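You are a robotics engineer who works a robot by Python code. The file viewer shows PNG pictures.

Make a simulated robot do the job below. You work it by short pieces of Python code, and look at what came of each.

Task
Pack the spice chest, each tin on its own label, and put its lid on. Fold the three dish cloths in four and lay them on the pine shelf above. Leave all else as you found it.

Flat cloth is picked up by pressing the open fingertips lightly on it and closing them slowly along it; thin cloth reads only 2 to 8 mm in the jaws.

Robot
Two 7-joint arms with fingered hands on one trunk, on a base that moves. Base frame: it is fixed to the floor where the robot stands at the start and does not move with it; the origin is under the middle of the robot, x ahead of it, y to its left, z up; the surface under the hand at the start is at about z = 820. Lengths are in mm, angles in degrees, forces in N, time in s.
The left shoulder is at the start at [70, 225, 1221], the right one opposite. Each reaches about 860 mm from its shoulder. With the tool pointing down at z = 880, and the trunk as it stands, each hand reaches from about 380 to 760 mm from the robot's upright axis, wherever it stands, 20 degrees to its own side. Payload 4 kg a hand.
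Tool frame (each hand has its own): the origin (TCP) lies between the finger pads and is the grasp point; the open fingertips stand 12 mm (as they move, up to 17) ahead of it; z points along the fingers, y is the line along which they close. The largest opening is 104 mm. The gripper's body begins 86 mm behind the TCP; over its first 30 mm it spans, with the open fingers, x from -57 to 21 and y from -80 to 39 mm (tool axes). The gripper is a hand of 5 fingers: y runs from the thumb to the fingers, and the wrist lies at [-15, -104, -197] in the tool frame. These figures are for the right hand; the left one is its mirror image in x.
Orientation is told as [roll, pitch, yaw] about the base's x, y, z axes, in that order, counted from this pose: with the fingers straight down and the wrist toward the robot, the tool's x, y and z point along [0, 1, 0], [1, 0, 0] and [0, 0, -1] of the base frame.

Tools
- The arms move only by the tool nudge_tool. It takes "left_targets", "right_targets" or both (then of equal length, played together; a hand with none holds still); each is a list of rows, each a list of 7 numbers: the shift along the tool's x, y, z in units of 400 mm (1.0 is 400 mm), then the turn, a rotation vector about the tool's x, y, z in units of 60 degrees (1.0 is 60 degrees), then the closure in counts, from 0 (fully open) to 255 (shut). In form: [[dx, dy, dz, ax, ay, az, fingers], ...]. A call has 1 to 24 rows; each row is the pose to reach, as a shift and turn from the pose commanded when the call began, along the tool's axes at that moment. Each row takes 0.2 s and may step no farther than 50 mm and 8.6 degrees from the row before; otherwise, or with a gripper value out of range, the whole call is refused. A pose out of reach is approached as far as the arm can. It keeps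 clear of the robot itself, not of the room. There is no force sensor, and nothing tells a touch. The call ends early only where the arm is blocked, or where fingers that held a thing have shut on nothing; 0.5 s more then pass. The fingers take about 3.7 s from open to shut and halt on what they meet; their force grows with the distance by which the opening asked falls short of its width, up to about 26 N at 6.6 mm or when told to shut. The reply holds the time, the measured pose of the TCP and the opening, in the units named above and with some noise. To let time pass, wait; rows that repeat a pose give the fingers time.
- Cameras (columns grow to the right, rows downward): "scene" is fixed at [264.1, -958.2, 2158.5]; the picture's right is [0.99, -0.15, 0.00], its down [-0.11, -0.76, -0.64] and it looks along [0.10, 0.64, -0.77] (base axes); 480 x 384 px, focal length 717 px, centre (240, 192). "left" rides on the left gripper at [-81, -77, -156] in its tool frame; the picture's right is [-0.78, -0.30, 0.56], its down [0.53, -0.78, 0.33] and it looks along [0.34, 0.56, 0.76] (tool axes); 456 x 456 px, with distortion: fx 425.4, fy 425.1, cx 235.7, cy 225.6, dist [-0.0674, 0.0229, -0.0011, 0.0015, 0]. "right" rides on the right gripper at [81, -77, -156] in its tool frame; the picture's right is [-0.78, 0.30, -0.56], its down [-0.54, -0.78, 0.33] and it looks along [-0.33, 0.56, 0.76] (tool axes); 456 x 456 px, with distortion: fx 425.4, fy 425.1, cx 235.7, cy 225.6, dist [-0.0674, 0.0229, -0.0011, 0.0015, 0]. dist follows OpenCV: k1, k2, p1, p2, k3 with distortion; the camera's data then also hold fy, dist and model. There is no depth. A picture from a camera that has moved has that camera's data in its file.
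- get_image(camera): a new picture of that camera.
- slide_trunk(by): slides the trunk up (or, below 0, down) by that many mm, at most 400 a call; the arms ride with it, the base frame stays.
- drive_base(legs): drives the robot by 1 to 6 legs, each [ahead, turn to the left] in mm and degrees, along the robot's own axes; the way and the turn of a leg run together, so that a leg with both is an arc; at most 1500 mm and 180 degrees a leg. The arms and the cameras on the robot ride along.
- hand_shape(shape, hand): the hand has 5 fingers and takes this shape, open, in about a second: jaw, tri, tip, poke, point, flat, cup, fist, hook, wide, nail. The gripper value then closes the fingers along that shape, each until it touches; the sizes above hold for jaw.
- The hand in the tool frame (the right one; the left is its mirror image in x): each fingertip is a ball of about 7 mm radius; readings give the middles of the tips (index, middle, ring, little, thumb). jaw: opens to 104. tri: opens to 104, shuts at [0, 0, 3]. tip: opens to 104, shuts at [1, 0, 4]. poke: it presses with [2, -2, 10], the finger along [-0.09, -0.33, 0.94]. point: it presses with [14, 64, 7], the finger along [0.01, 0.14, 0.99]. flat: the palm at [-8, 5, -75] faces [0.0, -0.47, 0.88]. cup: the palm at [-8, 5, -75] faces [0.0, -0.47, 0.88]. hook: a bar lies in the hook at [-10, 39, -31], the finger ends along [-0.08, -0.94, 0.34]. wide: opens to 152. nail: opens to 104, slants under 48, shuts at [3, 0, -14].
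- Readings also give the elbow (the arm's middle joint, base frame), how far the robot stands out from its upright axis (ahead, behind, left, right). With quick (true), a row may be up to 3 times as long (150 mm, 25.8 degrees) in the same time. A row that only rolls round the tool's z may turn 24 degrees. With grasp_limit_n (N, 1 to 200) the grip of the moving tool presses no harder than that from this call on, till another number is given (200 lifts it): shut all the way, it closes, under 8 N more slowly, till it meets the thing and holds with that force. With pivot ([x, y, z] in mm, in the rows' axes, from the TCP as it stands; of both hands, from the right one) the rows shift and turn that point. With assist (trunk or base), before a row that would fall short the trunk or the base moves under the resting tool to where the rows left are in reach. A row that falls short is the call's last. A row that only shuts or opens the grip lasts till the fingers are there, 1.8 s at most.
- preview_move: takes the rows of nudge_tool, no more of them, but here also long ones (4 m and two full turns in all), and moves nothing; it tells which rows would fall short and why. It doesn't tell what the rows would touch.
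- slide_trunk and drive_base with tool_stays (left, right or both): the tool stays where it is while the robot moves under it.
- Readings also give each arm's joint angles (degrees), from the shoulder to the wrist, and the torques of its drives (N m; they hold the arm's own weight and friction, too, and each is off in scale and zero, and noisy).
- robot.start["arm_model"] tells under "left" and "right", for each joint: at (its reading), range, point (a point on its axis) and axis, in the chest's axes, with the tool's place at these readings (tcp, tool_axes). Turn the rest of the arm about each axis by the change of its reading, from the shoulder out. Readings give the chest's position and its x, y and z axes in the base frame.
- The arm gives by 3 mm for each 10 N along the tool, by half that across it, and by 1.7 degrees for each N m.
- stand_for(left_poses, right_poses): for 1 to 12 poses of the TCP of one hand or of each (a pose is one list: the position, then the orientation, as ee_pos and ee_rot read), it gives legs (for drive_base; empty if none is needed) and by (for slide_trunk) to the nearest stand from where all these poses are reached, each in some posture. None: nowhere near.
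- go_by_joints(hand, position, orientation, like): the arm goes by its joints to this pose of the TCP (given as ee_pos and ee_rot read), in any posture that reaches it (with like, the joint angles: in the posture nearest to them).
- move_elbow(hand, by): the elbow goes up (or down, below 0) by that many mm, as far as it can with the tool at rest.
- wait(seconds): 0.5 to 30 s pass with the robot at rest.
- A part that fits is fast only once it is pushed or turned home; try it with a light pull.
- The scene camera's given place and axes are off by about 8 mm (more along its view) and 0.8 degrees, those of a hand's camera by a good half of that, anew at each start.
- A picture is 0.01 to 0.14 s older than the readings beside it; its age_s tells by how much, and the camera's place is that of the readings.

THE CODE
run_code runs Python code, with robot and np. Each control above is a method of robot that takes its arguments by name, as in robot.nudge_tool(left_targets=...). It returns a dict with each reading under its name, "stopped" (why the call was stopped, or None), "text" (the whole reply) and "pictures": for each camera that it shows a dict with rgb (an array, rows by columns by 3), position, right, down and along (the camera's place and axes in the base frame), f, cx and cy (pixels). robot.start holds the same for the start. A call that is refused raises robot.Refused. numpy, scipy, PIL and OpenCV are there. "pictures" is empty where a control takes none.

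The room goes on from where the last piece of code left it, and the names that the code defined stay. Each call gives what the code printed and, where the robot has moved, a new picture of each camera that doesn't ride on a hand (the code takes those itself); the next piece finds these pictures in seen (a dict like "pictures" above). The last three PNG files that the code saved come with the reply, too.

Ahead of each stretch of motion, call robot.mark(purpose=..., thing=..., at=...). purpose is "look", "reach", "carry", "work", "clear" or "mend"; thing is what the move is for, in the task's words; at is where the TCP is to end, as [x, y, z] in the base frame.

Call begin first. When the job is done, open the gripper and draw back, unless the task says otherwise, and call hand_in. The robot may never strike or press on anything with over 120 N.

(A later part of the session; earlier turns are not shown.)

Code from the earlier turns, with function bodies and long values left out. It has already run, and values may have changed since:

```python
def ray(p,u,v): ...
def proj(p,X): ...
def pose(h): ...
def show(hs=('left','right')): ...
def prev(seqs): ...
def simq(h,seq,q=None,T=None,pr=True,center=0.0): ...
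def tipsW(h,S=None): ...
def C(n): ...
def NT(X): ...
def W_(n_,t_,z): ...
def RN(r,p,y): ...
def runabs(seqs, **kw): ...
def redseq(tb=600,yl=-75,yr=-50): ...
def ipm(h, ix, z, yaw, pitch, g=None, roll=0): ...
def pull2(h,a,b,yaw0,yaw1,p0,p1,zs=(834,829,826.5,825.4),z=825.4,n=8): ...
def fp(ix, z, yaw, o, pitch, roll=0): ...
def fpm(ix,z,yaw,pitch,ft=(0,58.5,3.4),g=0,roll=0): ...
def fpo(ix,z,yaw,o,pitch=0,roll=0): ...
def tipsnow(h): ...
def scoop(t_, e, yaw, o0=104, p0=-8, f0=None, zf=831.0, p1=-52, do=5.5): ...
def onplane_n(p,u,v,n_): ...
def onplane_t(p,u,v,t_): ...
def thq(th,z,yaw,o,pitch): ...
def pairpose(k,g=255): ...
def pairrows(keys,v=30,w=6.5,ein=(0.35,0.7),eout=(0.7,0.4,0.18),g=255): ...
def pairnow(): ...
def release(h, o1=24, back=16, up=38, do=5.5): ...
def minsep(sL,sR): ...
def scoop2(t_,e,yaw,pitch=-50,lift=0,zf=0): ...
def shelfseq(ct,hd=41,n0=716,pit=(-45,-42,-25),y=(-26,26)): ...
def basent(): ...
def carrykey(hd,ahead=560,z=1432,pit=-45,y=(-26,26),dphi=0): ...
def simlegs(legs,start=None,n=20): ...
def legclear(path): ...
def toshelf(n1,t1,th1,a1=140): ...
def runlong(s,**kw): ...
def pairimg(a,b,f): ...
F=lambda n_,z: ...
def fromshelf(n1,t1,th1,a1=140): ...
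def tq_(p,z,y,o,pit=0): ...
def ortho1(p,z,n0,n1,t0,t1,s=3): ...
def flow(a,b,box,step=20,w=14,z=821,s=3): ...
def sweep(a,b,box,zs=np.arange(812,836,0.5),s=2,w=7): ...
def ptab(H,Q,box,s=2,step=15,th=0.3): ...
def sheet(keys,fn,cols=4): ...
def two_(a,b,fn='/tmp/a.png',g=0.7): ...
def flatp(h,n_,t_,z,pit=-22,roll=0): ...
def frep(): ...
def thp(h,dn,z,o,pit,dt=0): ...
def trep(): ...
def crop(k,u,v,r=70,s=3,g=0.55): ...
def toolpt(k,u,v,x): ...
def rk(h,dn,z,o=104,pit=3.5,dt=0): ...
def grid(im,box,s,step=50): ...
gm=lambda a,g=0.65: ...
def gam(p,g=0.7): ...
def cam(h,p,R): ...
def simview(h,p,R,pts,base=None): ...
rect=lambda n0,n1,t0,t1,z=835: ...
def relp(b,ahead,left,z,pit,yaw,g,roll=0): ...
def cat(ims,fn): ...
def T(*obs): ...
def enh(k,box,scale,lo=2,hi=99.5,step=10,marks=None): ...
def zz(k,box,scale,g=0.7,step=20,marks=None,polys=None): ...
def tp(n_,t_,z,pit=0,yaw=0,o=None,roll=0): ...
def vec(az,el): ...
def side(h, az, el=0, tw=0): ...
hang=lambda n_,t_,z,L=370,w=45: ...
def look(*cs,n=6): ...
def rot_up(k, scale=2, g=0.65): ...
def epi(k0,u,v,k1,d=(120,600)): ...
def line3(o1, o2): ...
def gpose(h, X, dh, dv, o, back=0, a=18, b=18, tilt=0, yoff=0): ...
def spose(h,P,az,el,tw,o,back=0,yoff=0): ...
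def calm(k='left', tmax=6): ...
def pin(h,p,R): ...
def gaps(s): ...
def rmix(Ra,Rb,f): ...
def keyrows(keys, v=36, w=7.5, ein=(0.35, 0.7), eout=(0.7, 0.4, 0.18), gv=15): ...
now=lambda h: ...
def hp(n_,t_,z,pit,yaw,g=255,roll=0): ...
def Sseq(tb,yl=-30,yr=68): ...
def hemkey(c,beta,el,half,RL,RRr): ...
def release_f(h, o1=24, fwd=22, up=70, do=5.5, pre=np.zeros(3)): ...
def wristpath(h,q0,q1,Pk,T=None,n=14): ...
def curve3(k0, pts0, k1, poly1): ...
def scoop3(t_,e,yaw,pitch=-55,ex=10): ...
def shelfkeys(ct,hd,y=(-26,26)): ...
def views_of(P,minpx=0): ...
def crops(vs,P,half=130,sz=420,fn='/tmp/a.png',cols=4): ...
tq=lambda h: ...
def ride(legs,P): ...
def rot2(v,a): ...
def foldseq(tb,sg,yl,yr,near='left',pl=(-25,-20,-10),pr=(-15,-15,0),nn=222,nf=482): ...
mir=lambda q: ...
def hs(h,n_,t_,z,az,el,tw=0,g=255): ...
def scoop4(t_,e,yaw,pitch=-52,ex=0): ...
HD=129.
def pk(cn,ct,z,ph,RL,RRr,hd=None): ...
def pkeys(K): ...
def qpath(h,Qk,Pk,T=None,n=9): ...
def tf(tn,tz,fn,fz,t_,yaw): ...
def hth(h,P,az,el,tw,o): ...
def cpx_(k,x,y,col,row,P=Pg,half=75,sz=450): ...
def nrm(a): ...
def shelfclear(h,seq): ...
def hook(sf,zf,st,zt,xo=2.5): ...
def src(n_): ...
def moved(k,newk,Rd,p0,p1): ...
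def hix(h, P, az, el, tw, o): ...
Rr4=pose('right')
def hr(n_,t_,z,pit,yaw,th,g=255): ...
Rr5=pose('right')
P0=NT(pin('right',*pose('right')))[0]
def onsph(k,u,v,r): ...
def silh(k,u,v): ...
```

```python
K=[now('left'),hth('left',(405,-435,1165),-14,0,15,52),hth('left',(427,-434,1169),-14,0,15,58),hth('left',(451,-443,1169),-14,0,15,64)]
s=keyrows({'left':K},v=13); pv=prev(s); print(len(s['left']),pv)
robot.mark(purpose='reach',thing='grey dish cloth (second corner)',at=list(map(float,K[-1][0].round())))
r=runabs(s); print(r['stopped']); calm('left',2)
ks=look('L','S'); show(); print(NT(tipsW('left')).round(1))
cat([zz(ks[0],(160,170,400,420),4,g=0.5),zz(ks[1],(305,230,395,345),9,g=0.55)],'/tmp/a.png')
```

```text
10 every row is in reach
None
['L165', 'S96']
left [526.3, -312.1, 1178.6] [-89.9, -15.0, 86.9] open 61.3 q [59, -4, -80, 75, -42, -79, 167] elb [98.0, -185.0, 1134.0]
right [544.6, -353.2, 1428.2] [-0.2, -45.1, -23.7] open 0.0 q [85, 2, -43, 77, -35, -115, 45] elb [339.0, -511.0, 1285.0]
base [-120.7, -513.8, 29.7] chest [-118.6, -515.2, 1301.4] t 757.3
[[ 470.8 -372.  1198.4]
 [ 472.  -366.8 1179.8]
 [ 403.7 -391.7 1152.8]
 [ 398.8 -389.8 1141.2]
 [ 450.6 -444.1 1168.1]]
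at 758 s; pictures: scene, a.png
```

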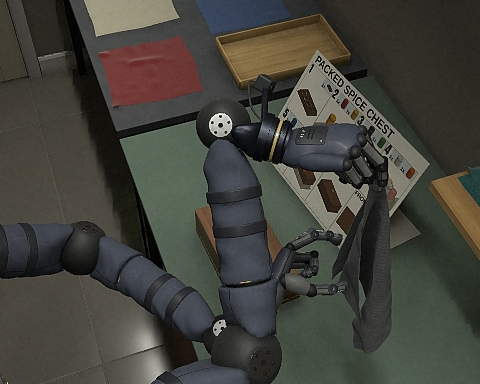

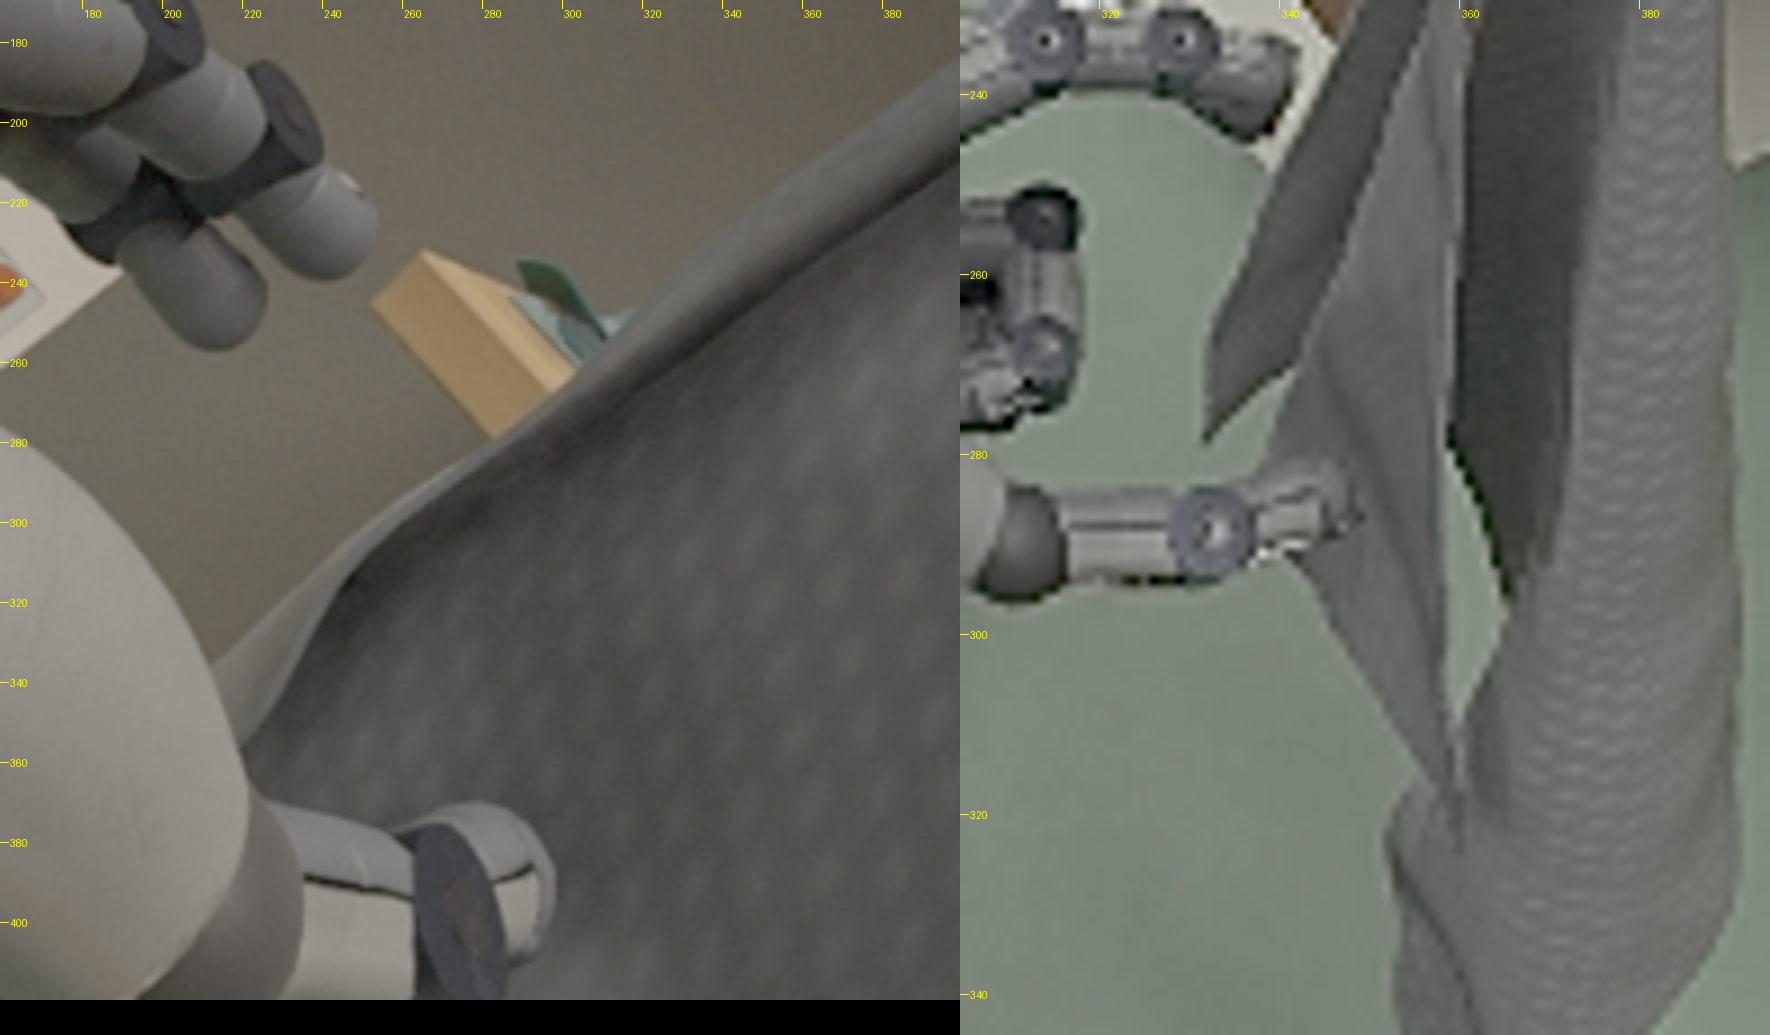

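```python
print(curve3('L165',[(220,357),(230,343),(238,326),(246,313),(260,300),(280,286)],'S96',[(331.5,279),(332,268),(334,262),(338,252),(344,239),(348,230)]))
th=tipsW('left'); print(proj(C('S96'),th).round(1)); print(proj(C('L165'),th).round(1))
# roll silhouette in the scene view at the thumb's height, for assumed t
for t_ in [-410,-420,-430]:
    print(t_,[onplane_t(C('S96'),u,v,t_).tolist() for u,v in [(338,281),(342,271),(345,262)]],onplane_t(C('S96'),331.5,279,t_))
```

```text
[[ 4.4020e+02 -4.1810e+02  1.1620e+03  4.0000e-01]
 [ 4.3980e+02 -4.1740e+02  1.1690e+03  6.0000e-01]
 [ 4.4130e+02 -4.1390e+02  1.1759e+03  6.0000e-01]
 [ 4.4150e+02 -4.1270e+02  1.1817e+03  1.0000e-01]
 [ 4.4280e+02 -4.1240e+02  1.1893e+03  4.0000e-01]
 [ 4.4200e+02 -4.1460e+02  1.1993e+03  0.0000e+00]]
[[339.1 237.6]
 [337.4 241.6]
 [304.7 273.5]
 [301.1 277.3]
 [344.4 285.6]]
[[242.3 226.5]
 [212.6 246.3]
 [111.3 324.3]
 [ 79.7 342.5]
 [281.4 395.8]]
-410 [[459.3, -410.0, 1128.0], [463.4, -410.0, 1156.2], [465.9, -410.0, 1181.4]] [ 445.8 -410.  1141. ]
-420 [[452.7, -420.0, 1145.8], [456.8, -420.0, 1173.5], [459.2, -420.0, 1198.3]] [ 439.4 -420.  1158.6]
-430 [[446.1, -430.0, 1163.5], [450.1, -430.0, 1190.8], [452.5, -430.0, 1215.1]] [ 433.1 -430.  1176.1]
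at 758 s; pictures: none, as the robot has not moved
```

```python
K=[now('left'),hth('left',(432,-438,1173),-12,-2,16,58),hth('left',(423,-431,1177),-10,-3,17,52),hth('left',(427,-426.5,1178),-9,-4,18,48),hth('left',(442,-427,1175),-8,-5,18,46),hth('left',(458,-429,1169),-8,-5,18,44)]
s=keyrows({'left':K},v=7,gv=8); pv=prev(s); print(len(s['left']),pv)
if 'every row' in pv:
    robot.mark(purpose='reach',thing='grey dish cloth (second corner)',at=list(map(float,K[-1][0].round())))
    r=runabs(s); print(r['stopped']); calm('left',2)
    ks=look('L','S'); show(); print(NT(tipsW('left')).round(1))
    cat([zz(ks[0],(160,170,400,420),4,g=0.5),zz(ks[1],(305,230,395,345),9,g=0.55)],'/tmp/a.png')
```

```text
14 every row is in reach
None
['L166', 'S97']
left [527.7, -307.2, 1177.8] [-84.8, -17.9, 91.1] open 45.1 q [62, -7, -83, 73, -36, -86, 162] elb [110.0, -194.0, 1151.0]
right [544.5, -353.1, 1428.2] [-0.2, -45.1, -23.7] open 0.0 q [84, 2, -43, 77, -35, -115, 45] elb [339.0, -511.0, 1285.0]
base [-120.7, -513.8, 29.7] chest [-118.7, -515.2, 1302.3] t 761.5
[[ 469.8 -376.7 1195.3]
 [ 468.7 -370.3 1178.6]
 [ 403.1 -391.1 1156.9]
 [ 397.2 -389.  1145.8]
 [ 459.2 -429.4 1168.3]]
at 762 s; pictures: scene, a.png
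```

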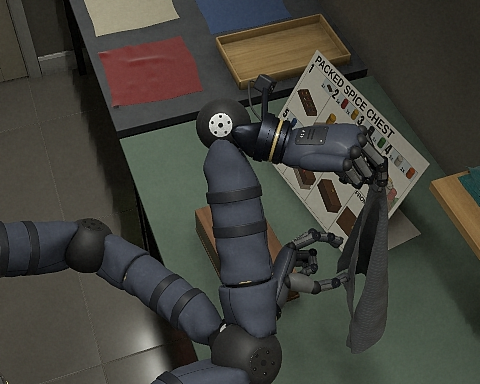

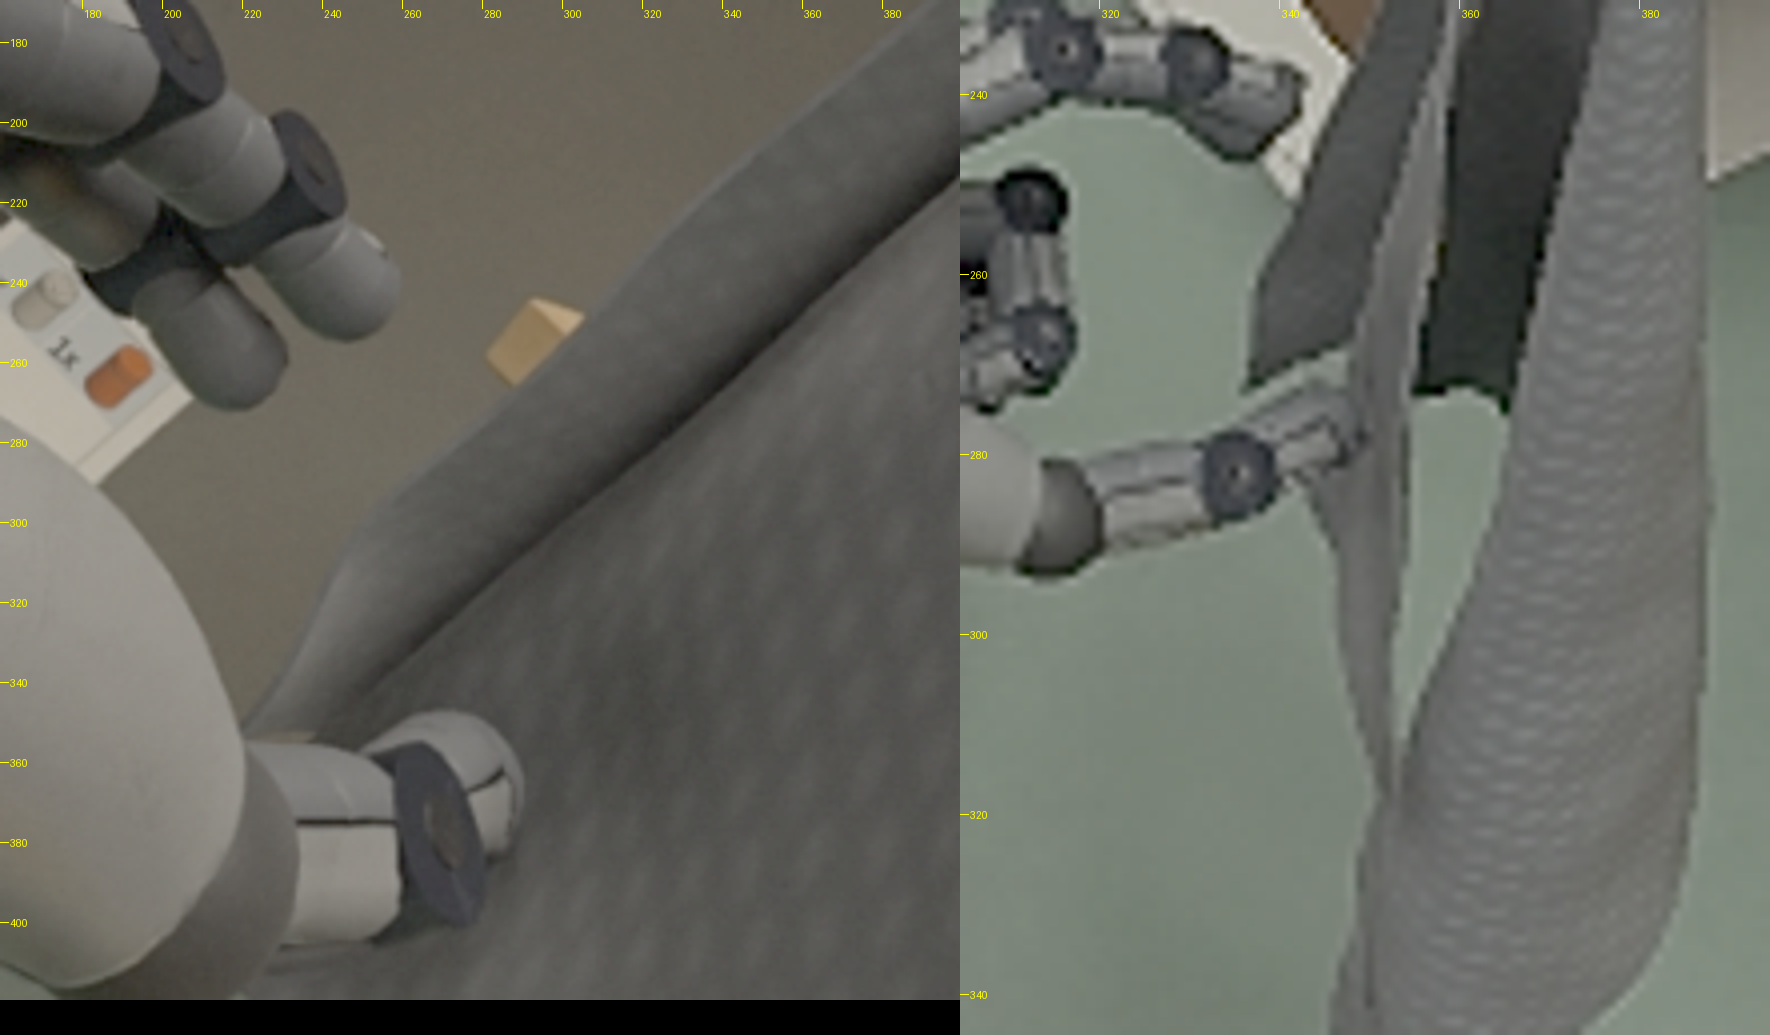

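```python
print(curve3('L166',[(221,350),(230,338),(237,322),(243,308),(252,296),(270,282)],'S97',[(336,273),(337,265),(338,259),(341,253),(345,241),(350,230)]))
for t_ in [-410,-415,-420]: print(onplane_t(C('S97'),336,273,t_),onplane_t(C('S97'),347,268.5,t_))
print(proj(C('S97'),tipsW('left')).round(1))
```

```text
[[ 4.5340e+02 -4.0850e+02  1.1578e+03  3.0000e-01]
 [ 4.5340e+02 -4.0810e+02  1.1648e+03  4.0000e-01]
 [ 4.5430e+02 -4.0580e+02  1.1716e+03  2.0000e-01]
 [ 4.5600e+02 -4.0300e+02  1.1772e+03  1.0000e-01]
 [ 4.5620e+02 -4.0260e+02  1.1839e+03  1.0000e-01]
 [ 4.5560e+02 -4.0530e+02  1.1942e+03  2.0000e-01]]
[ 452.5 -410.  1155.7] [ 472.3 -410.  1159.3]
[ 449.2 -415.  1164.4] [ 468.9 -415.  1167.9]
[ 446. -420. 1173.] [ 465.4 -420.  1176.5]
[[339.6 241. ]
 [336.4 244.2]
 [304.4 272. ]
 [300.2 275.7]
 [345.4 276.8]]
at 762 s; pictures: none, as the robot has not moved
```

```python
K=[now('left'),hth('left',(460,-415,1169),-8,-5,18,44),hth('left',(458,-399,1169),-8,-5,18,44)]
s=keyrows({'left':K},v=7,gv=8); pv=prev(s); print(len(s['left']),pv)
robot.mark(purpose='reach',thing='grey dish cloth (second corner)',at=list(map(float,K[-1][0].round())))
r=runabs(s); print(r['stopped']); calm('left',2)
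ks=look('L','S'); show(); print(NT(tipsW('left')).round(1))
cat([zz(ks[0],(160,170,400,420),4,g=0.5),zz(ks[1],(305,210,395,325),9,g=0.55)],'/tmp/a.png')
```

```text
7 every row is in reach
None
['L167', 'S98']
left [522.4, -278.1, 1177.5] [-84.9, -17.9, 91.1] open 45.1 q [62, -2, -81, 76, -36, -84, 162] elb [99.0, -170.0, 1148.0]
right [544.5, -353.1, 1428.3] [-0.2, -45.1, -23.7] open 0.0 q [84, 2, -43, 77, -35, -115, 45] elb [339.0, -511.0, 1285.0]
base [-120.7, -513.8, 29.7] chest [-118.7, -515.1, 1302.3] t 763.3
[[ 470.  -347.1 1195.1]
 [ 469.  -340.7 1178.3]
 [ 403.4 -361.5 1156.5]
 [ 397.5 -359.4 1145.4]
 [ 459.4 -399.8 1168. ]]
at 767 s; pictures: scene, a.png
```

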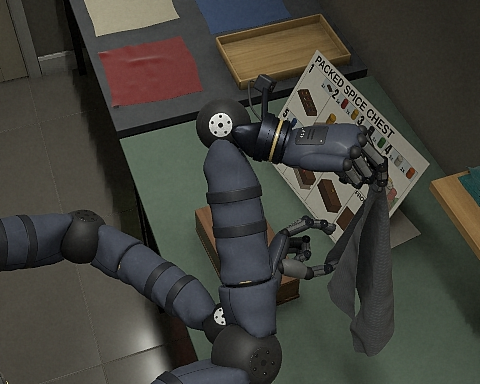

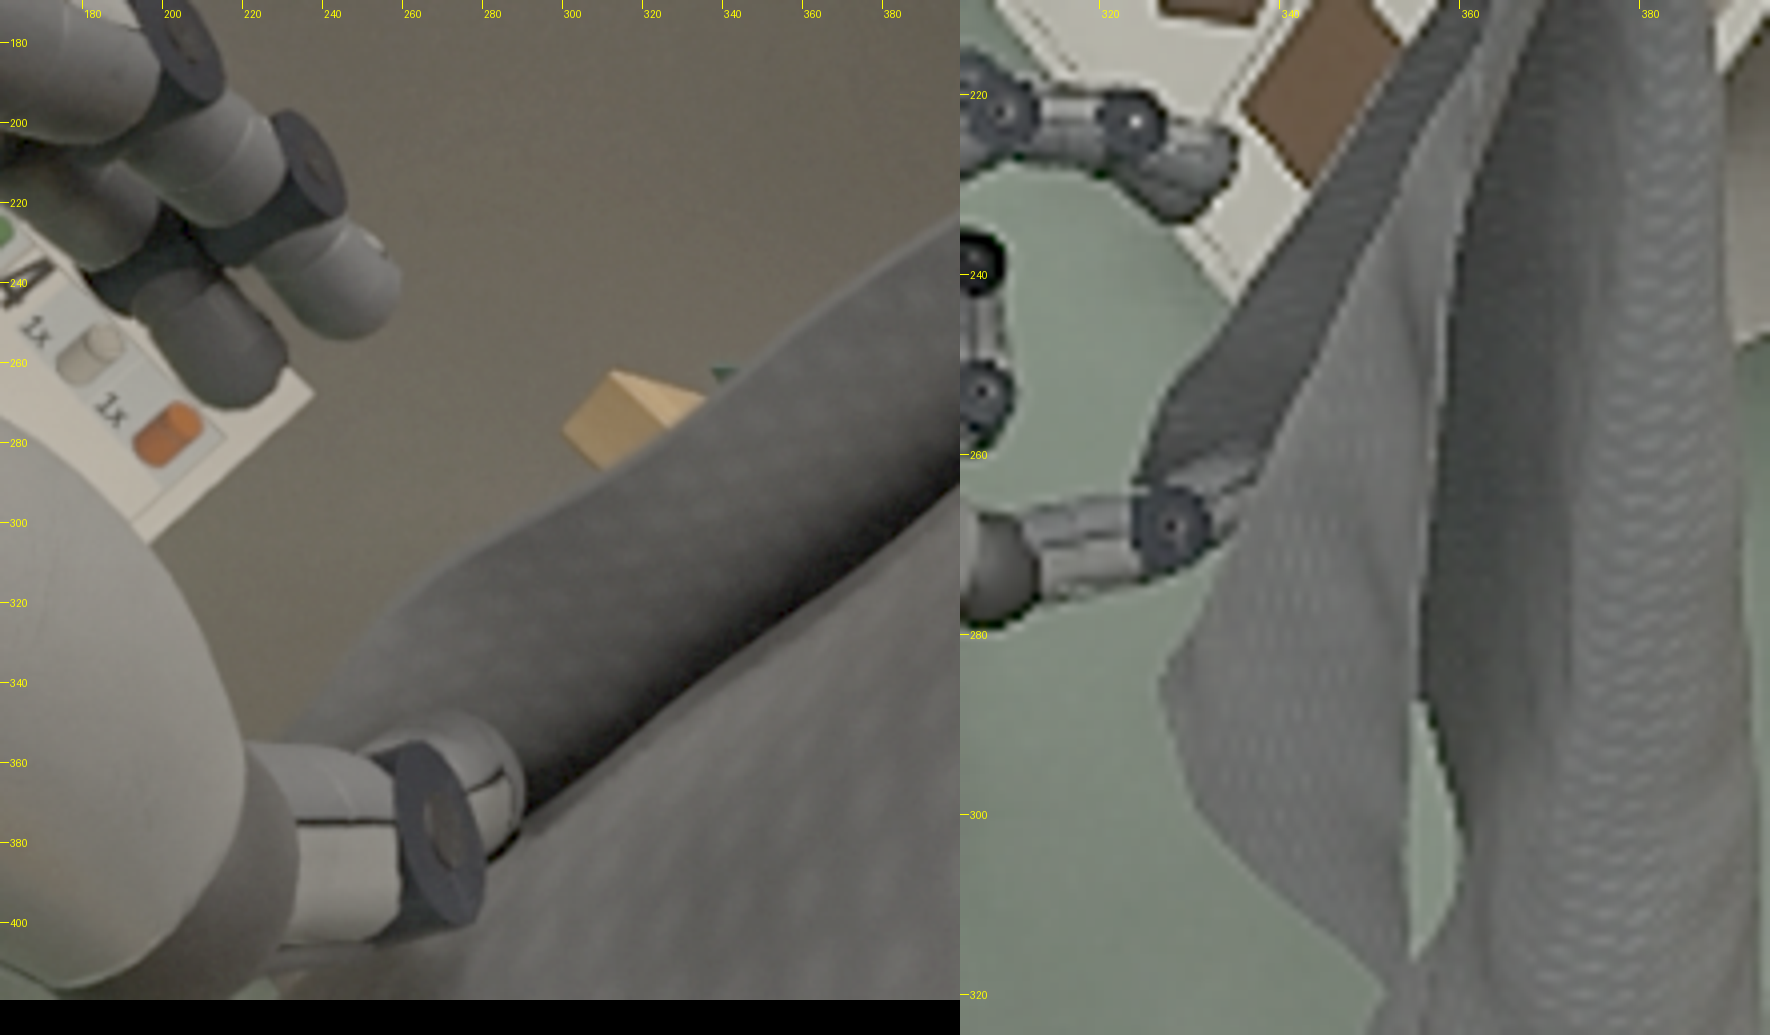

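```python
rows=[hth('left',(458-2*min(1,i/4),-399,1169+1.5*min(1,i/4)),-8,-5,18,o) for i,o in enumerate(np.linspace(44,0,10)[1:],1)]
rows[-1]=(rows[-1][0],rows[-1][1],255); rows+= [rows[-1]]*2
robot.mark(purpose='reach',thing='grey dish cloth (second corner)',at=list(map(float,rows[-1][0].round())))
r=runabs({'left':rows},grasp_limit_n=14); print(r['stopped'])
ks=look('L','S'); show(); print(NT(tipsW('left')).round(1))
cat([zz(ks[0],(160,170,400,420),4,g=0.5),zz(ks[1],(305,210,395,325),9,g=0.55)],'/tmp/a.png')
```

```text
None
['L168', 'S99']
left [520.2, -298.7, 1172.3] [-84.8, -17.9, 91.1] open 0.0 q [61, -5, -83, 75, -37, -86, 162] elb [104.0, -183.0, 1147.0]
right [544.4, -353.1, 1428.3] [-0.2, -45.1, -23.7] open 0.0 q [84, 2, -43, 77, -35, -115, 45] elb [339.0, -511.0, 1285.0]
base [-120.7, -513.8, 29.7] chest [-118.7, -515.2, 1301.9] t 770.1
[[ 460.8 -391.2 1182.6]
 [ 460.  -384.6 1166. ]
 [ 398.7 -382.  1150.9]
 [ 391.5 -377.9 1140.7]
 [ 457.7 -400.8 1168.8]]
at 772 s; pictures: scene, a.png
```

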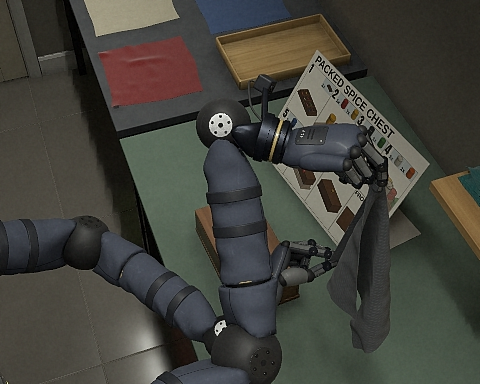

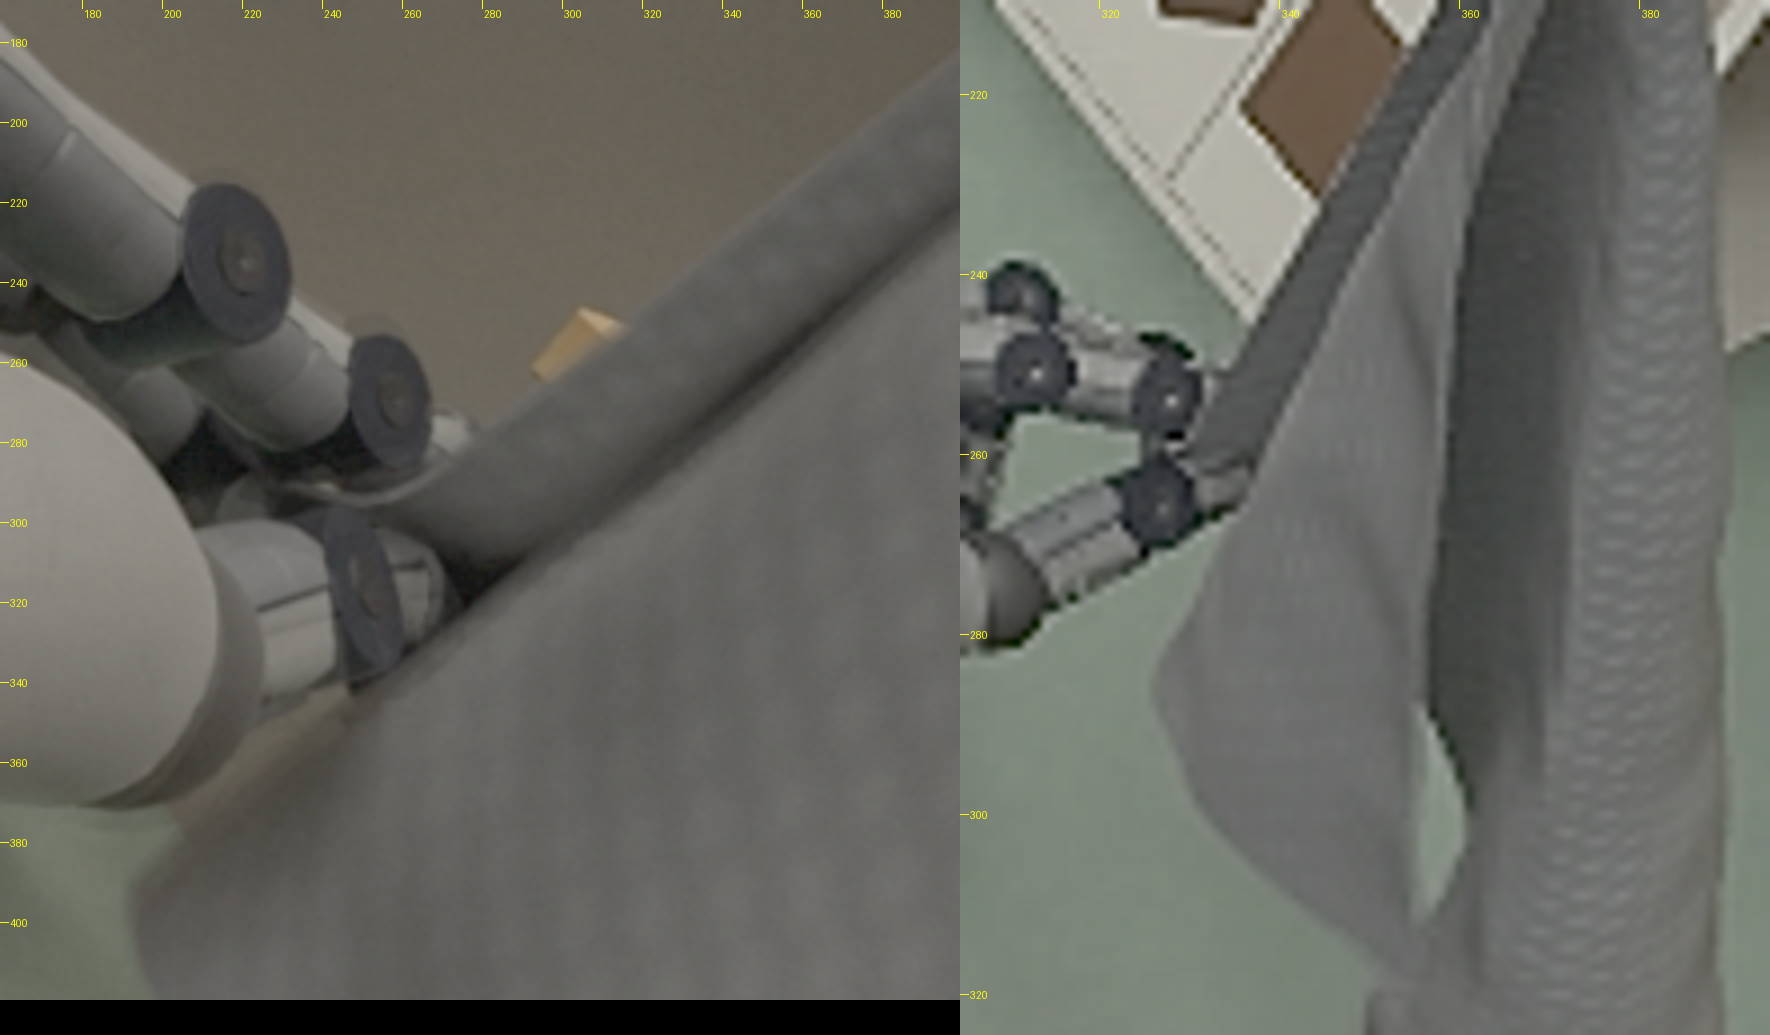

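```python
print(np.linalg.norm(pin('left',*pose('left'))-pin('right',*pose('right'))), HD)
K=[(now('left'),now('right')),
   hemkey((448,-420,1290),-22,56,123,side('left',-22,-14,12),RN(0,-42,3)),
   hemkey((405,-416,1235),-6,26,124,side('left',-40,-28,5),RN(0,-30,44)),
   hemkey((360,-415,1175),0,0,127,side('left',-52,-40),RN(0,-14,80))]
s=keyrows(pkeys(K),v=20,w=4.5); print(len(s['left']),gaps(s)); print(minsep(s['left'],s['right'])); print(prev(s))
for h in ['left','right']:
    o=simq(h,s[h],pr=False,center=0.1); print([x[0].round().astype(int).tolist() for x in o[::5]+o[-1:]],round(max(x[2] for x in o),1))
```

```text
259.5150510569827 129.0
30 [259, 257, 254, 252, 250, 248, 247, 246, 246, 246, 245, 245, 244, 243, 243, 243, 244, 245, 247, 249, 251, 252, 253, 253, 253, 253, 253, 254, 254, 254]
[219, 222, 224, 222, 210, 197, 186, 176, 167, 160, 153, 149, 145, 143, 143, 145, 149, 154, 161, 169, 176, 179, 179, 179, 180, 180, 181, 181, 181, 181]
every row is in reach
[[41, -12, -57, 77, -61, -69, 146], [35, -8, -52, 94, -51, -66, 130], [31, -4, -50, 109, -36, -70, 116], [30, 0, -48, 120, -21, -78, 105], [32, 3, -48, 128, -9, -88, 99], [40, 8, -51, 132, 4, -97, 103], [51, 14, -59, 134, 13, -99, 113]] 0.0
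[[76, -11, -22, 78, -58, -102, 33], [71, -2, -20, 90, -33, -94, 27], [72, 18, -28, 96, 5, -87, 32], [81, 41, -52, 94, 44, -63, 36], [78, 42, -53, 84, 73, -52, 3], [73, 35, -47, 71, 89, -66, -28], [74, 32, -48, 64, 93, -72, -39]] 0.0
at 772 s; pictures: scene
```

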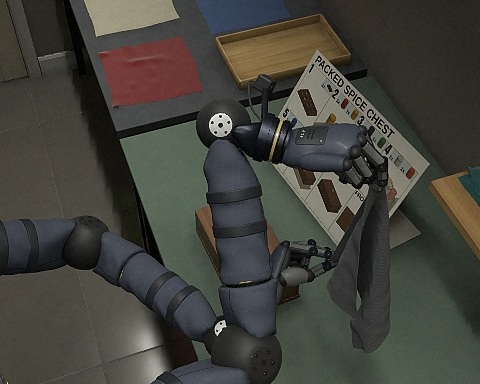

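```python
robot.mark(purpose='work',thing='grey dish cloth (spread)',at=list(map(float,K[-1][1][0].round())))
r=runlong(s); print(r['stopped']); calm('right',3)
ks=look('L','R','S'); show()
two_(ks[0],ks[1]); cat([zz(ks[2],(170,220,440,384),5,g=0.6)],'/tmp/b.png')
```

```text
None
['L169', 'R164', 'S100']
left [307.2, -360.4, 1176.4] [-49.9, 0.4, 49.0] open 0.0 q [66, 20, -71, 133, 22, -94, 130] elb [35.0, -57.0, 1178.0]
right [555.1, -315.7, 1178.9] [0.3, -14.0, 91.0] open 0.0 q [65, 20, -19, 64, 69, -88, -41] elb [358.0, -623.0, 1187.0]
base [-120.7, -513.8, 29.7] chest [-118.7, -515.2, 1301.5] t 779.1
at 779 s; pictures: scene, a.png, b.png
```

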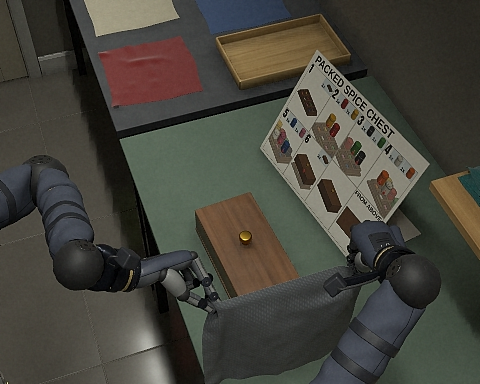

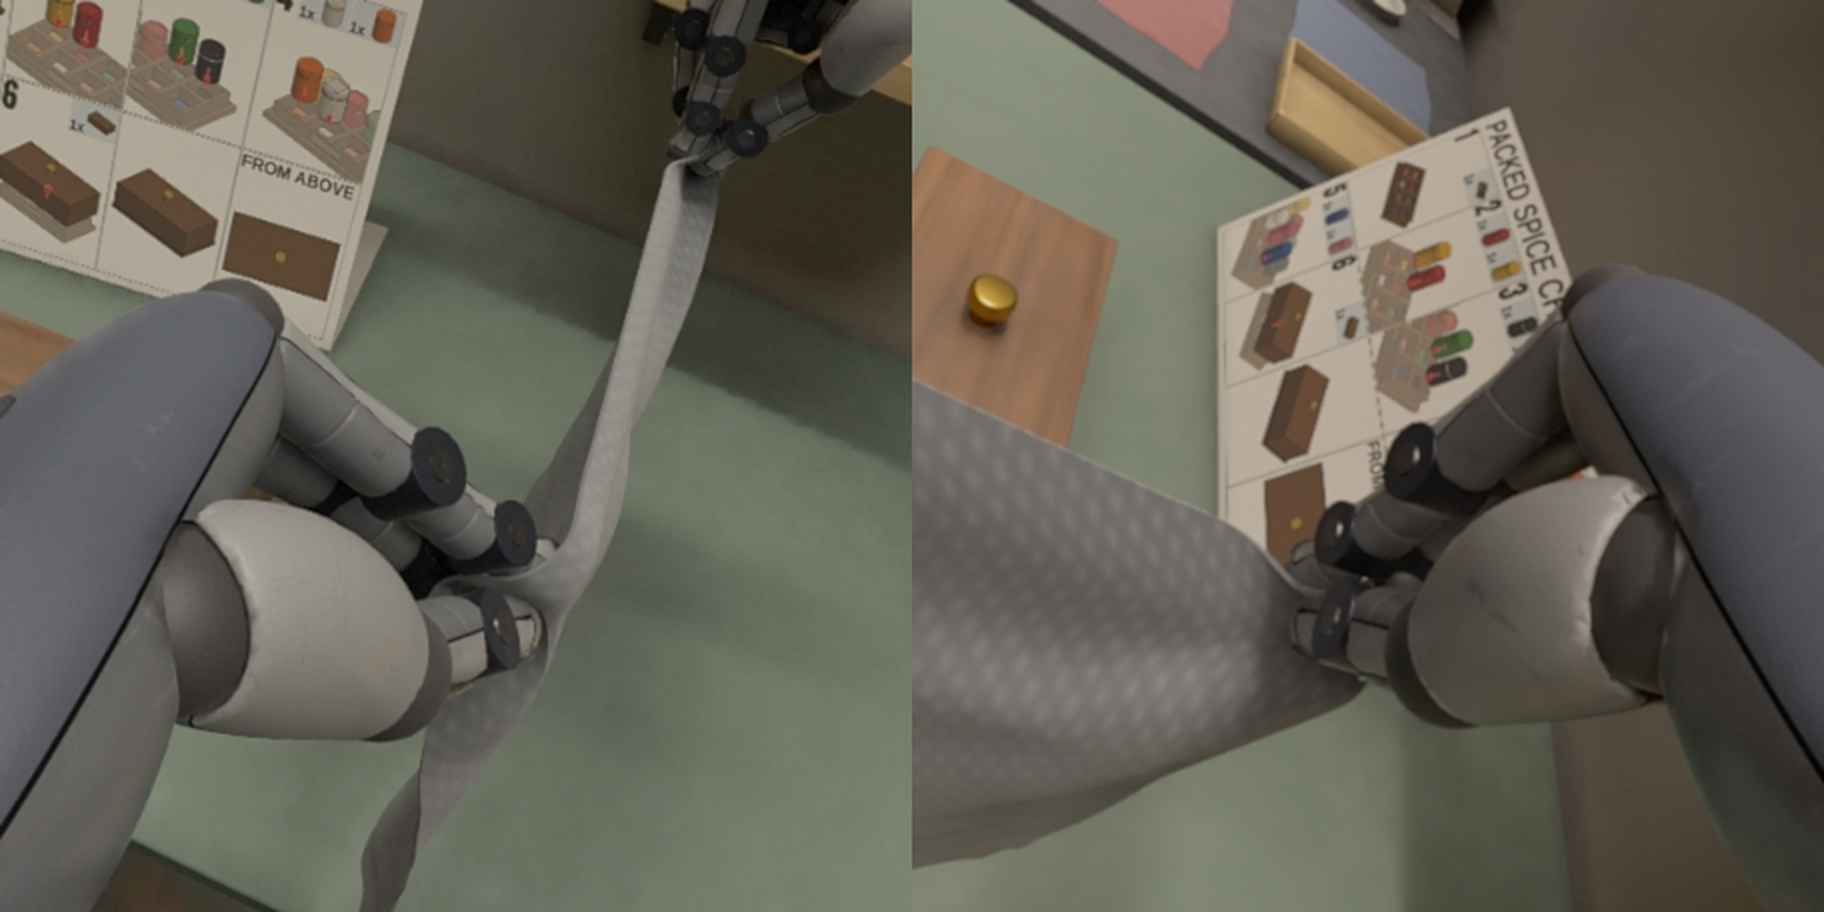

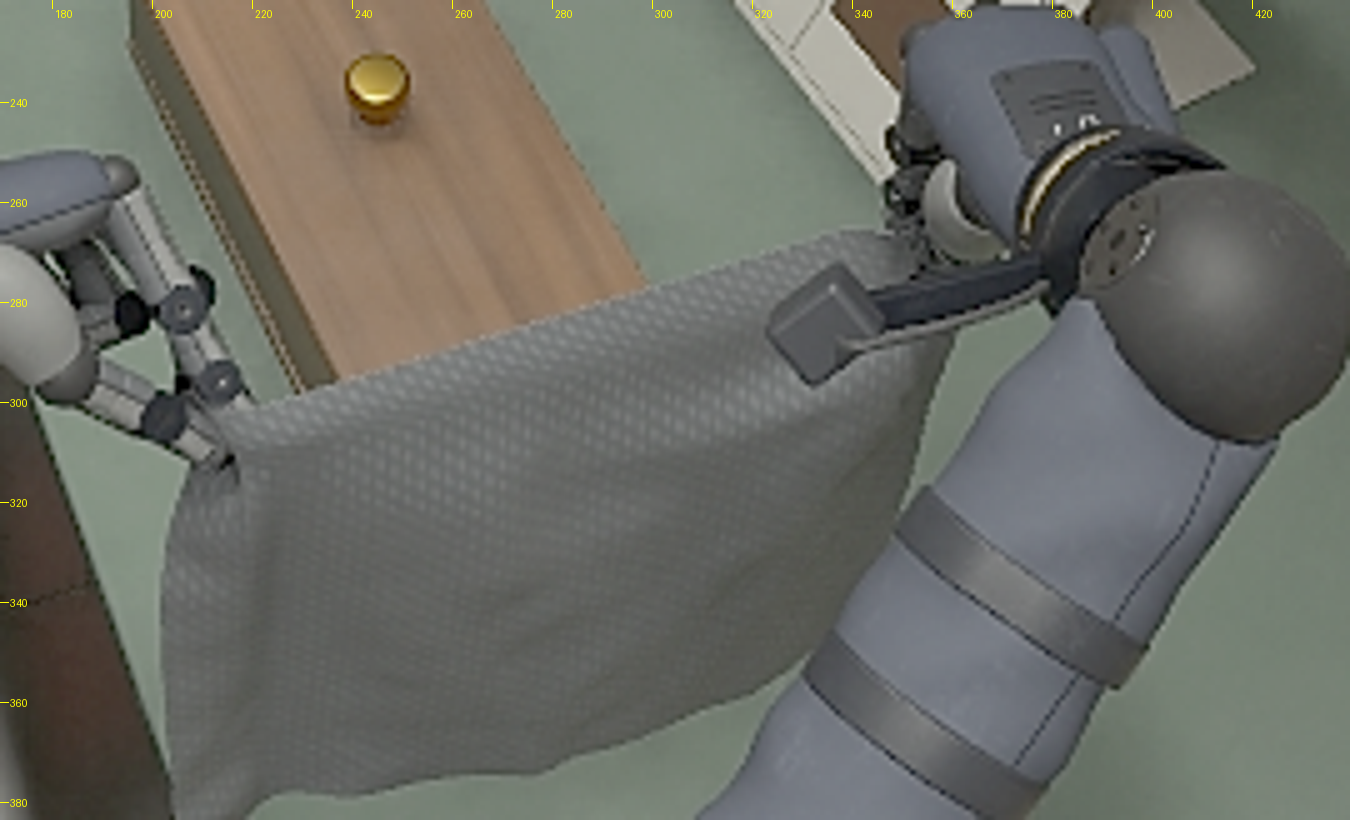

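```python
for u,v in [(205,320),(202,340),(203,365),(205,382),(230,378),(270,374),(320,358),(352,315),(360,286)]: print((u,v),onplane_t(C('S100'),u,v,-415),onplane_t(C('S100'),u,v,-425))
tb=-415; cn=354
KK=[(tb,1143,0),(tb-14,1116,0.08),(tb-46,1078,0.25),(tb-100,1020,0.55),(tb-150,968,0.8),(tb-190,928,1)]
K=[(now('left'),now('right'))]+[pk(cn,t_,z,90,side('left',-52+2*f,-40-7*f),RN(0,-14,80),hd=128) for t_,z,f in KK]
s=keyrows(pkeys(K),v=17,w=4); print(len(s['left']),gaps(s)); print(prev(s))
for h in ['left','right']:
    o=simq(h,s[h],pr=False,center=0.1); print([x[0].round().astype(int).tolist() for x in o[::6]+o[-1:]],round(max(x[2] for x in o),1))
print(NT(pin('left',*K[-1][0][:2])),NT(pin('right',*K[-1][1][:2])))
```

```text
(205, 320) [ 220.3 -415.  1143.9] [ 217.8 -425.  1161.6]
(202, 340) [ 212.5 -415.  1082.8] [ 210.2 -425.  1101.5]
(203, 365) [ 210.5 -415.   993.6] [ 208.2 -425.  1013.9]
(205, 382) [ 211.5 -415.   925.2] [ 209.1 -425.   946.7]
(230, 378) [ 260.  -415.   907.8] [ 256.8 -425.   929.6]
(270, 374) [ 341.6 -415.   868.3] [ 337.  -425.   890.7]
(320, 358) [ 447.7 -415.   865.2] [ 441.2 -425.   887.7]
(352, 315) [ 499.8 -415.  1000.5] [ 492.4 -425.  1020.6]
(360, 286) [ 502.6 -415.  1097.1] [ 495.2 -425.  1115.6]
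22 [252, 255, 256, 256, 256, 256, 256, 256, 256, 256, 256, 256, 256, 256, 256, 256, 256, 256, 256, 256, 256, 256]
every row is in reach
[[56, 17, -64, 134, 16, -97, 121], [21, 2, -55, 128, -12, -89, 93], [13, -5, -63, 115, -25, -80, 97], [11, -11, -70, 96, -34, -74, 107], [11, -13, -71, 92, -35, -73, 110]] 0.0
[[68, 27, -34, 65, 82, -79, -39], [61, 36, -43, 68, 92, -69, -45], [50, 39, -34, 66, 93, -69, -57], [42, 39, -25, 57, 93, -72, -72], [41, 39, -22, 54, 92, -73, -76]] 0.0
[[ 226. -605.  928.]] [[ 482. -605.  928.]]
at 779 s; pictures: scene
```

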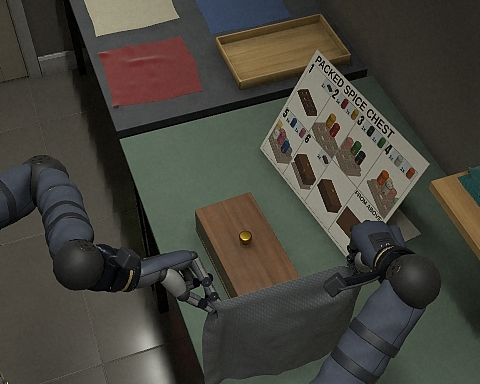

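```python
cn=355
K=[(now('left'),now('right'))]+[pk(cn,t_,z,90,side('left',-52+2*f,-40-7*f),RN(0,-14,80),hd=128) for t_,z,f in KK]
s=keyrows(pkeys(K),v=17,w=4)
robot.mark(purpose='work',thing='grey dish cloth (first fold)',at=list(map(float,K[-1][1][0].round())))
r=runlong(s); print(r['stopped']); calm('right',2)
ks=look('L','R','S'); show()
two_(ks[0],ks[1]); box=(170,560,-640,-330)
cat([grid(gm(ortho1(C(k),821,*box,s=2),0.6),box,2) for k in ks],'/tmp/b.png')
```

```text
None
['L170', 'R165', 'S101']
left [337.3, -548.1, 930.9] [-43.1, 0.3, 51.0] open 0.0 q [36, -9, -92, 91, -16, -84, 133] elb [31.0, -255.0, 1040.0]
right [587.5, -503.3, 931.3] [0.3, -14.1, 90.9] open 0.0 q [39, 32, -8, 54, 80, -80, -77] elb [305.0, -733.0, 1096.0]
base [-120.7, -513.8, 29.7] chest [-118.5, -515.4, 1301.4] t 784.2
at 785 s; pictures: scene, a.png, b.png
```

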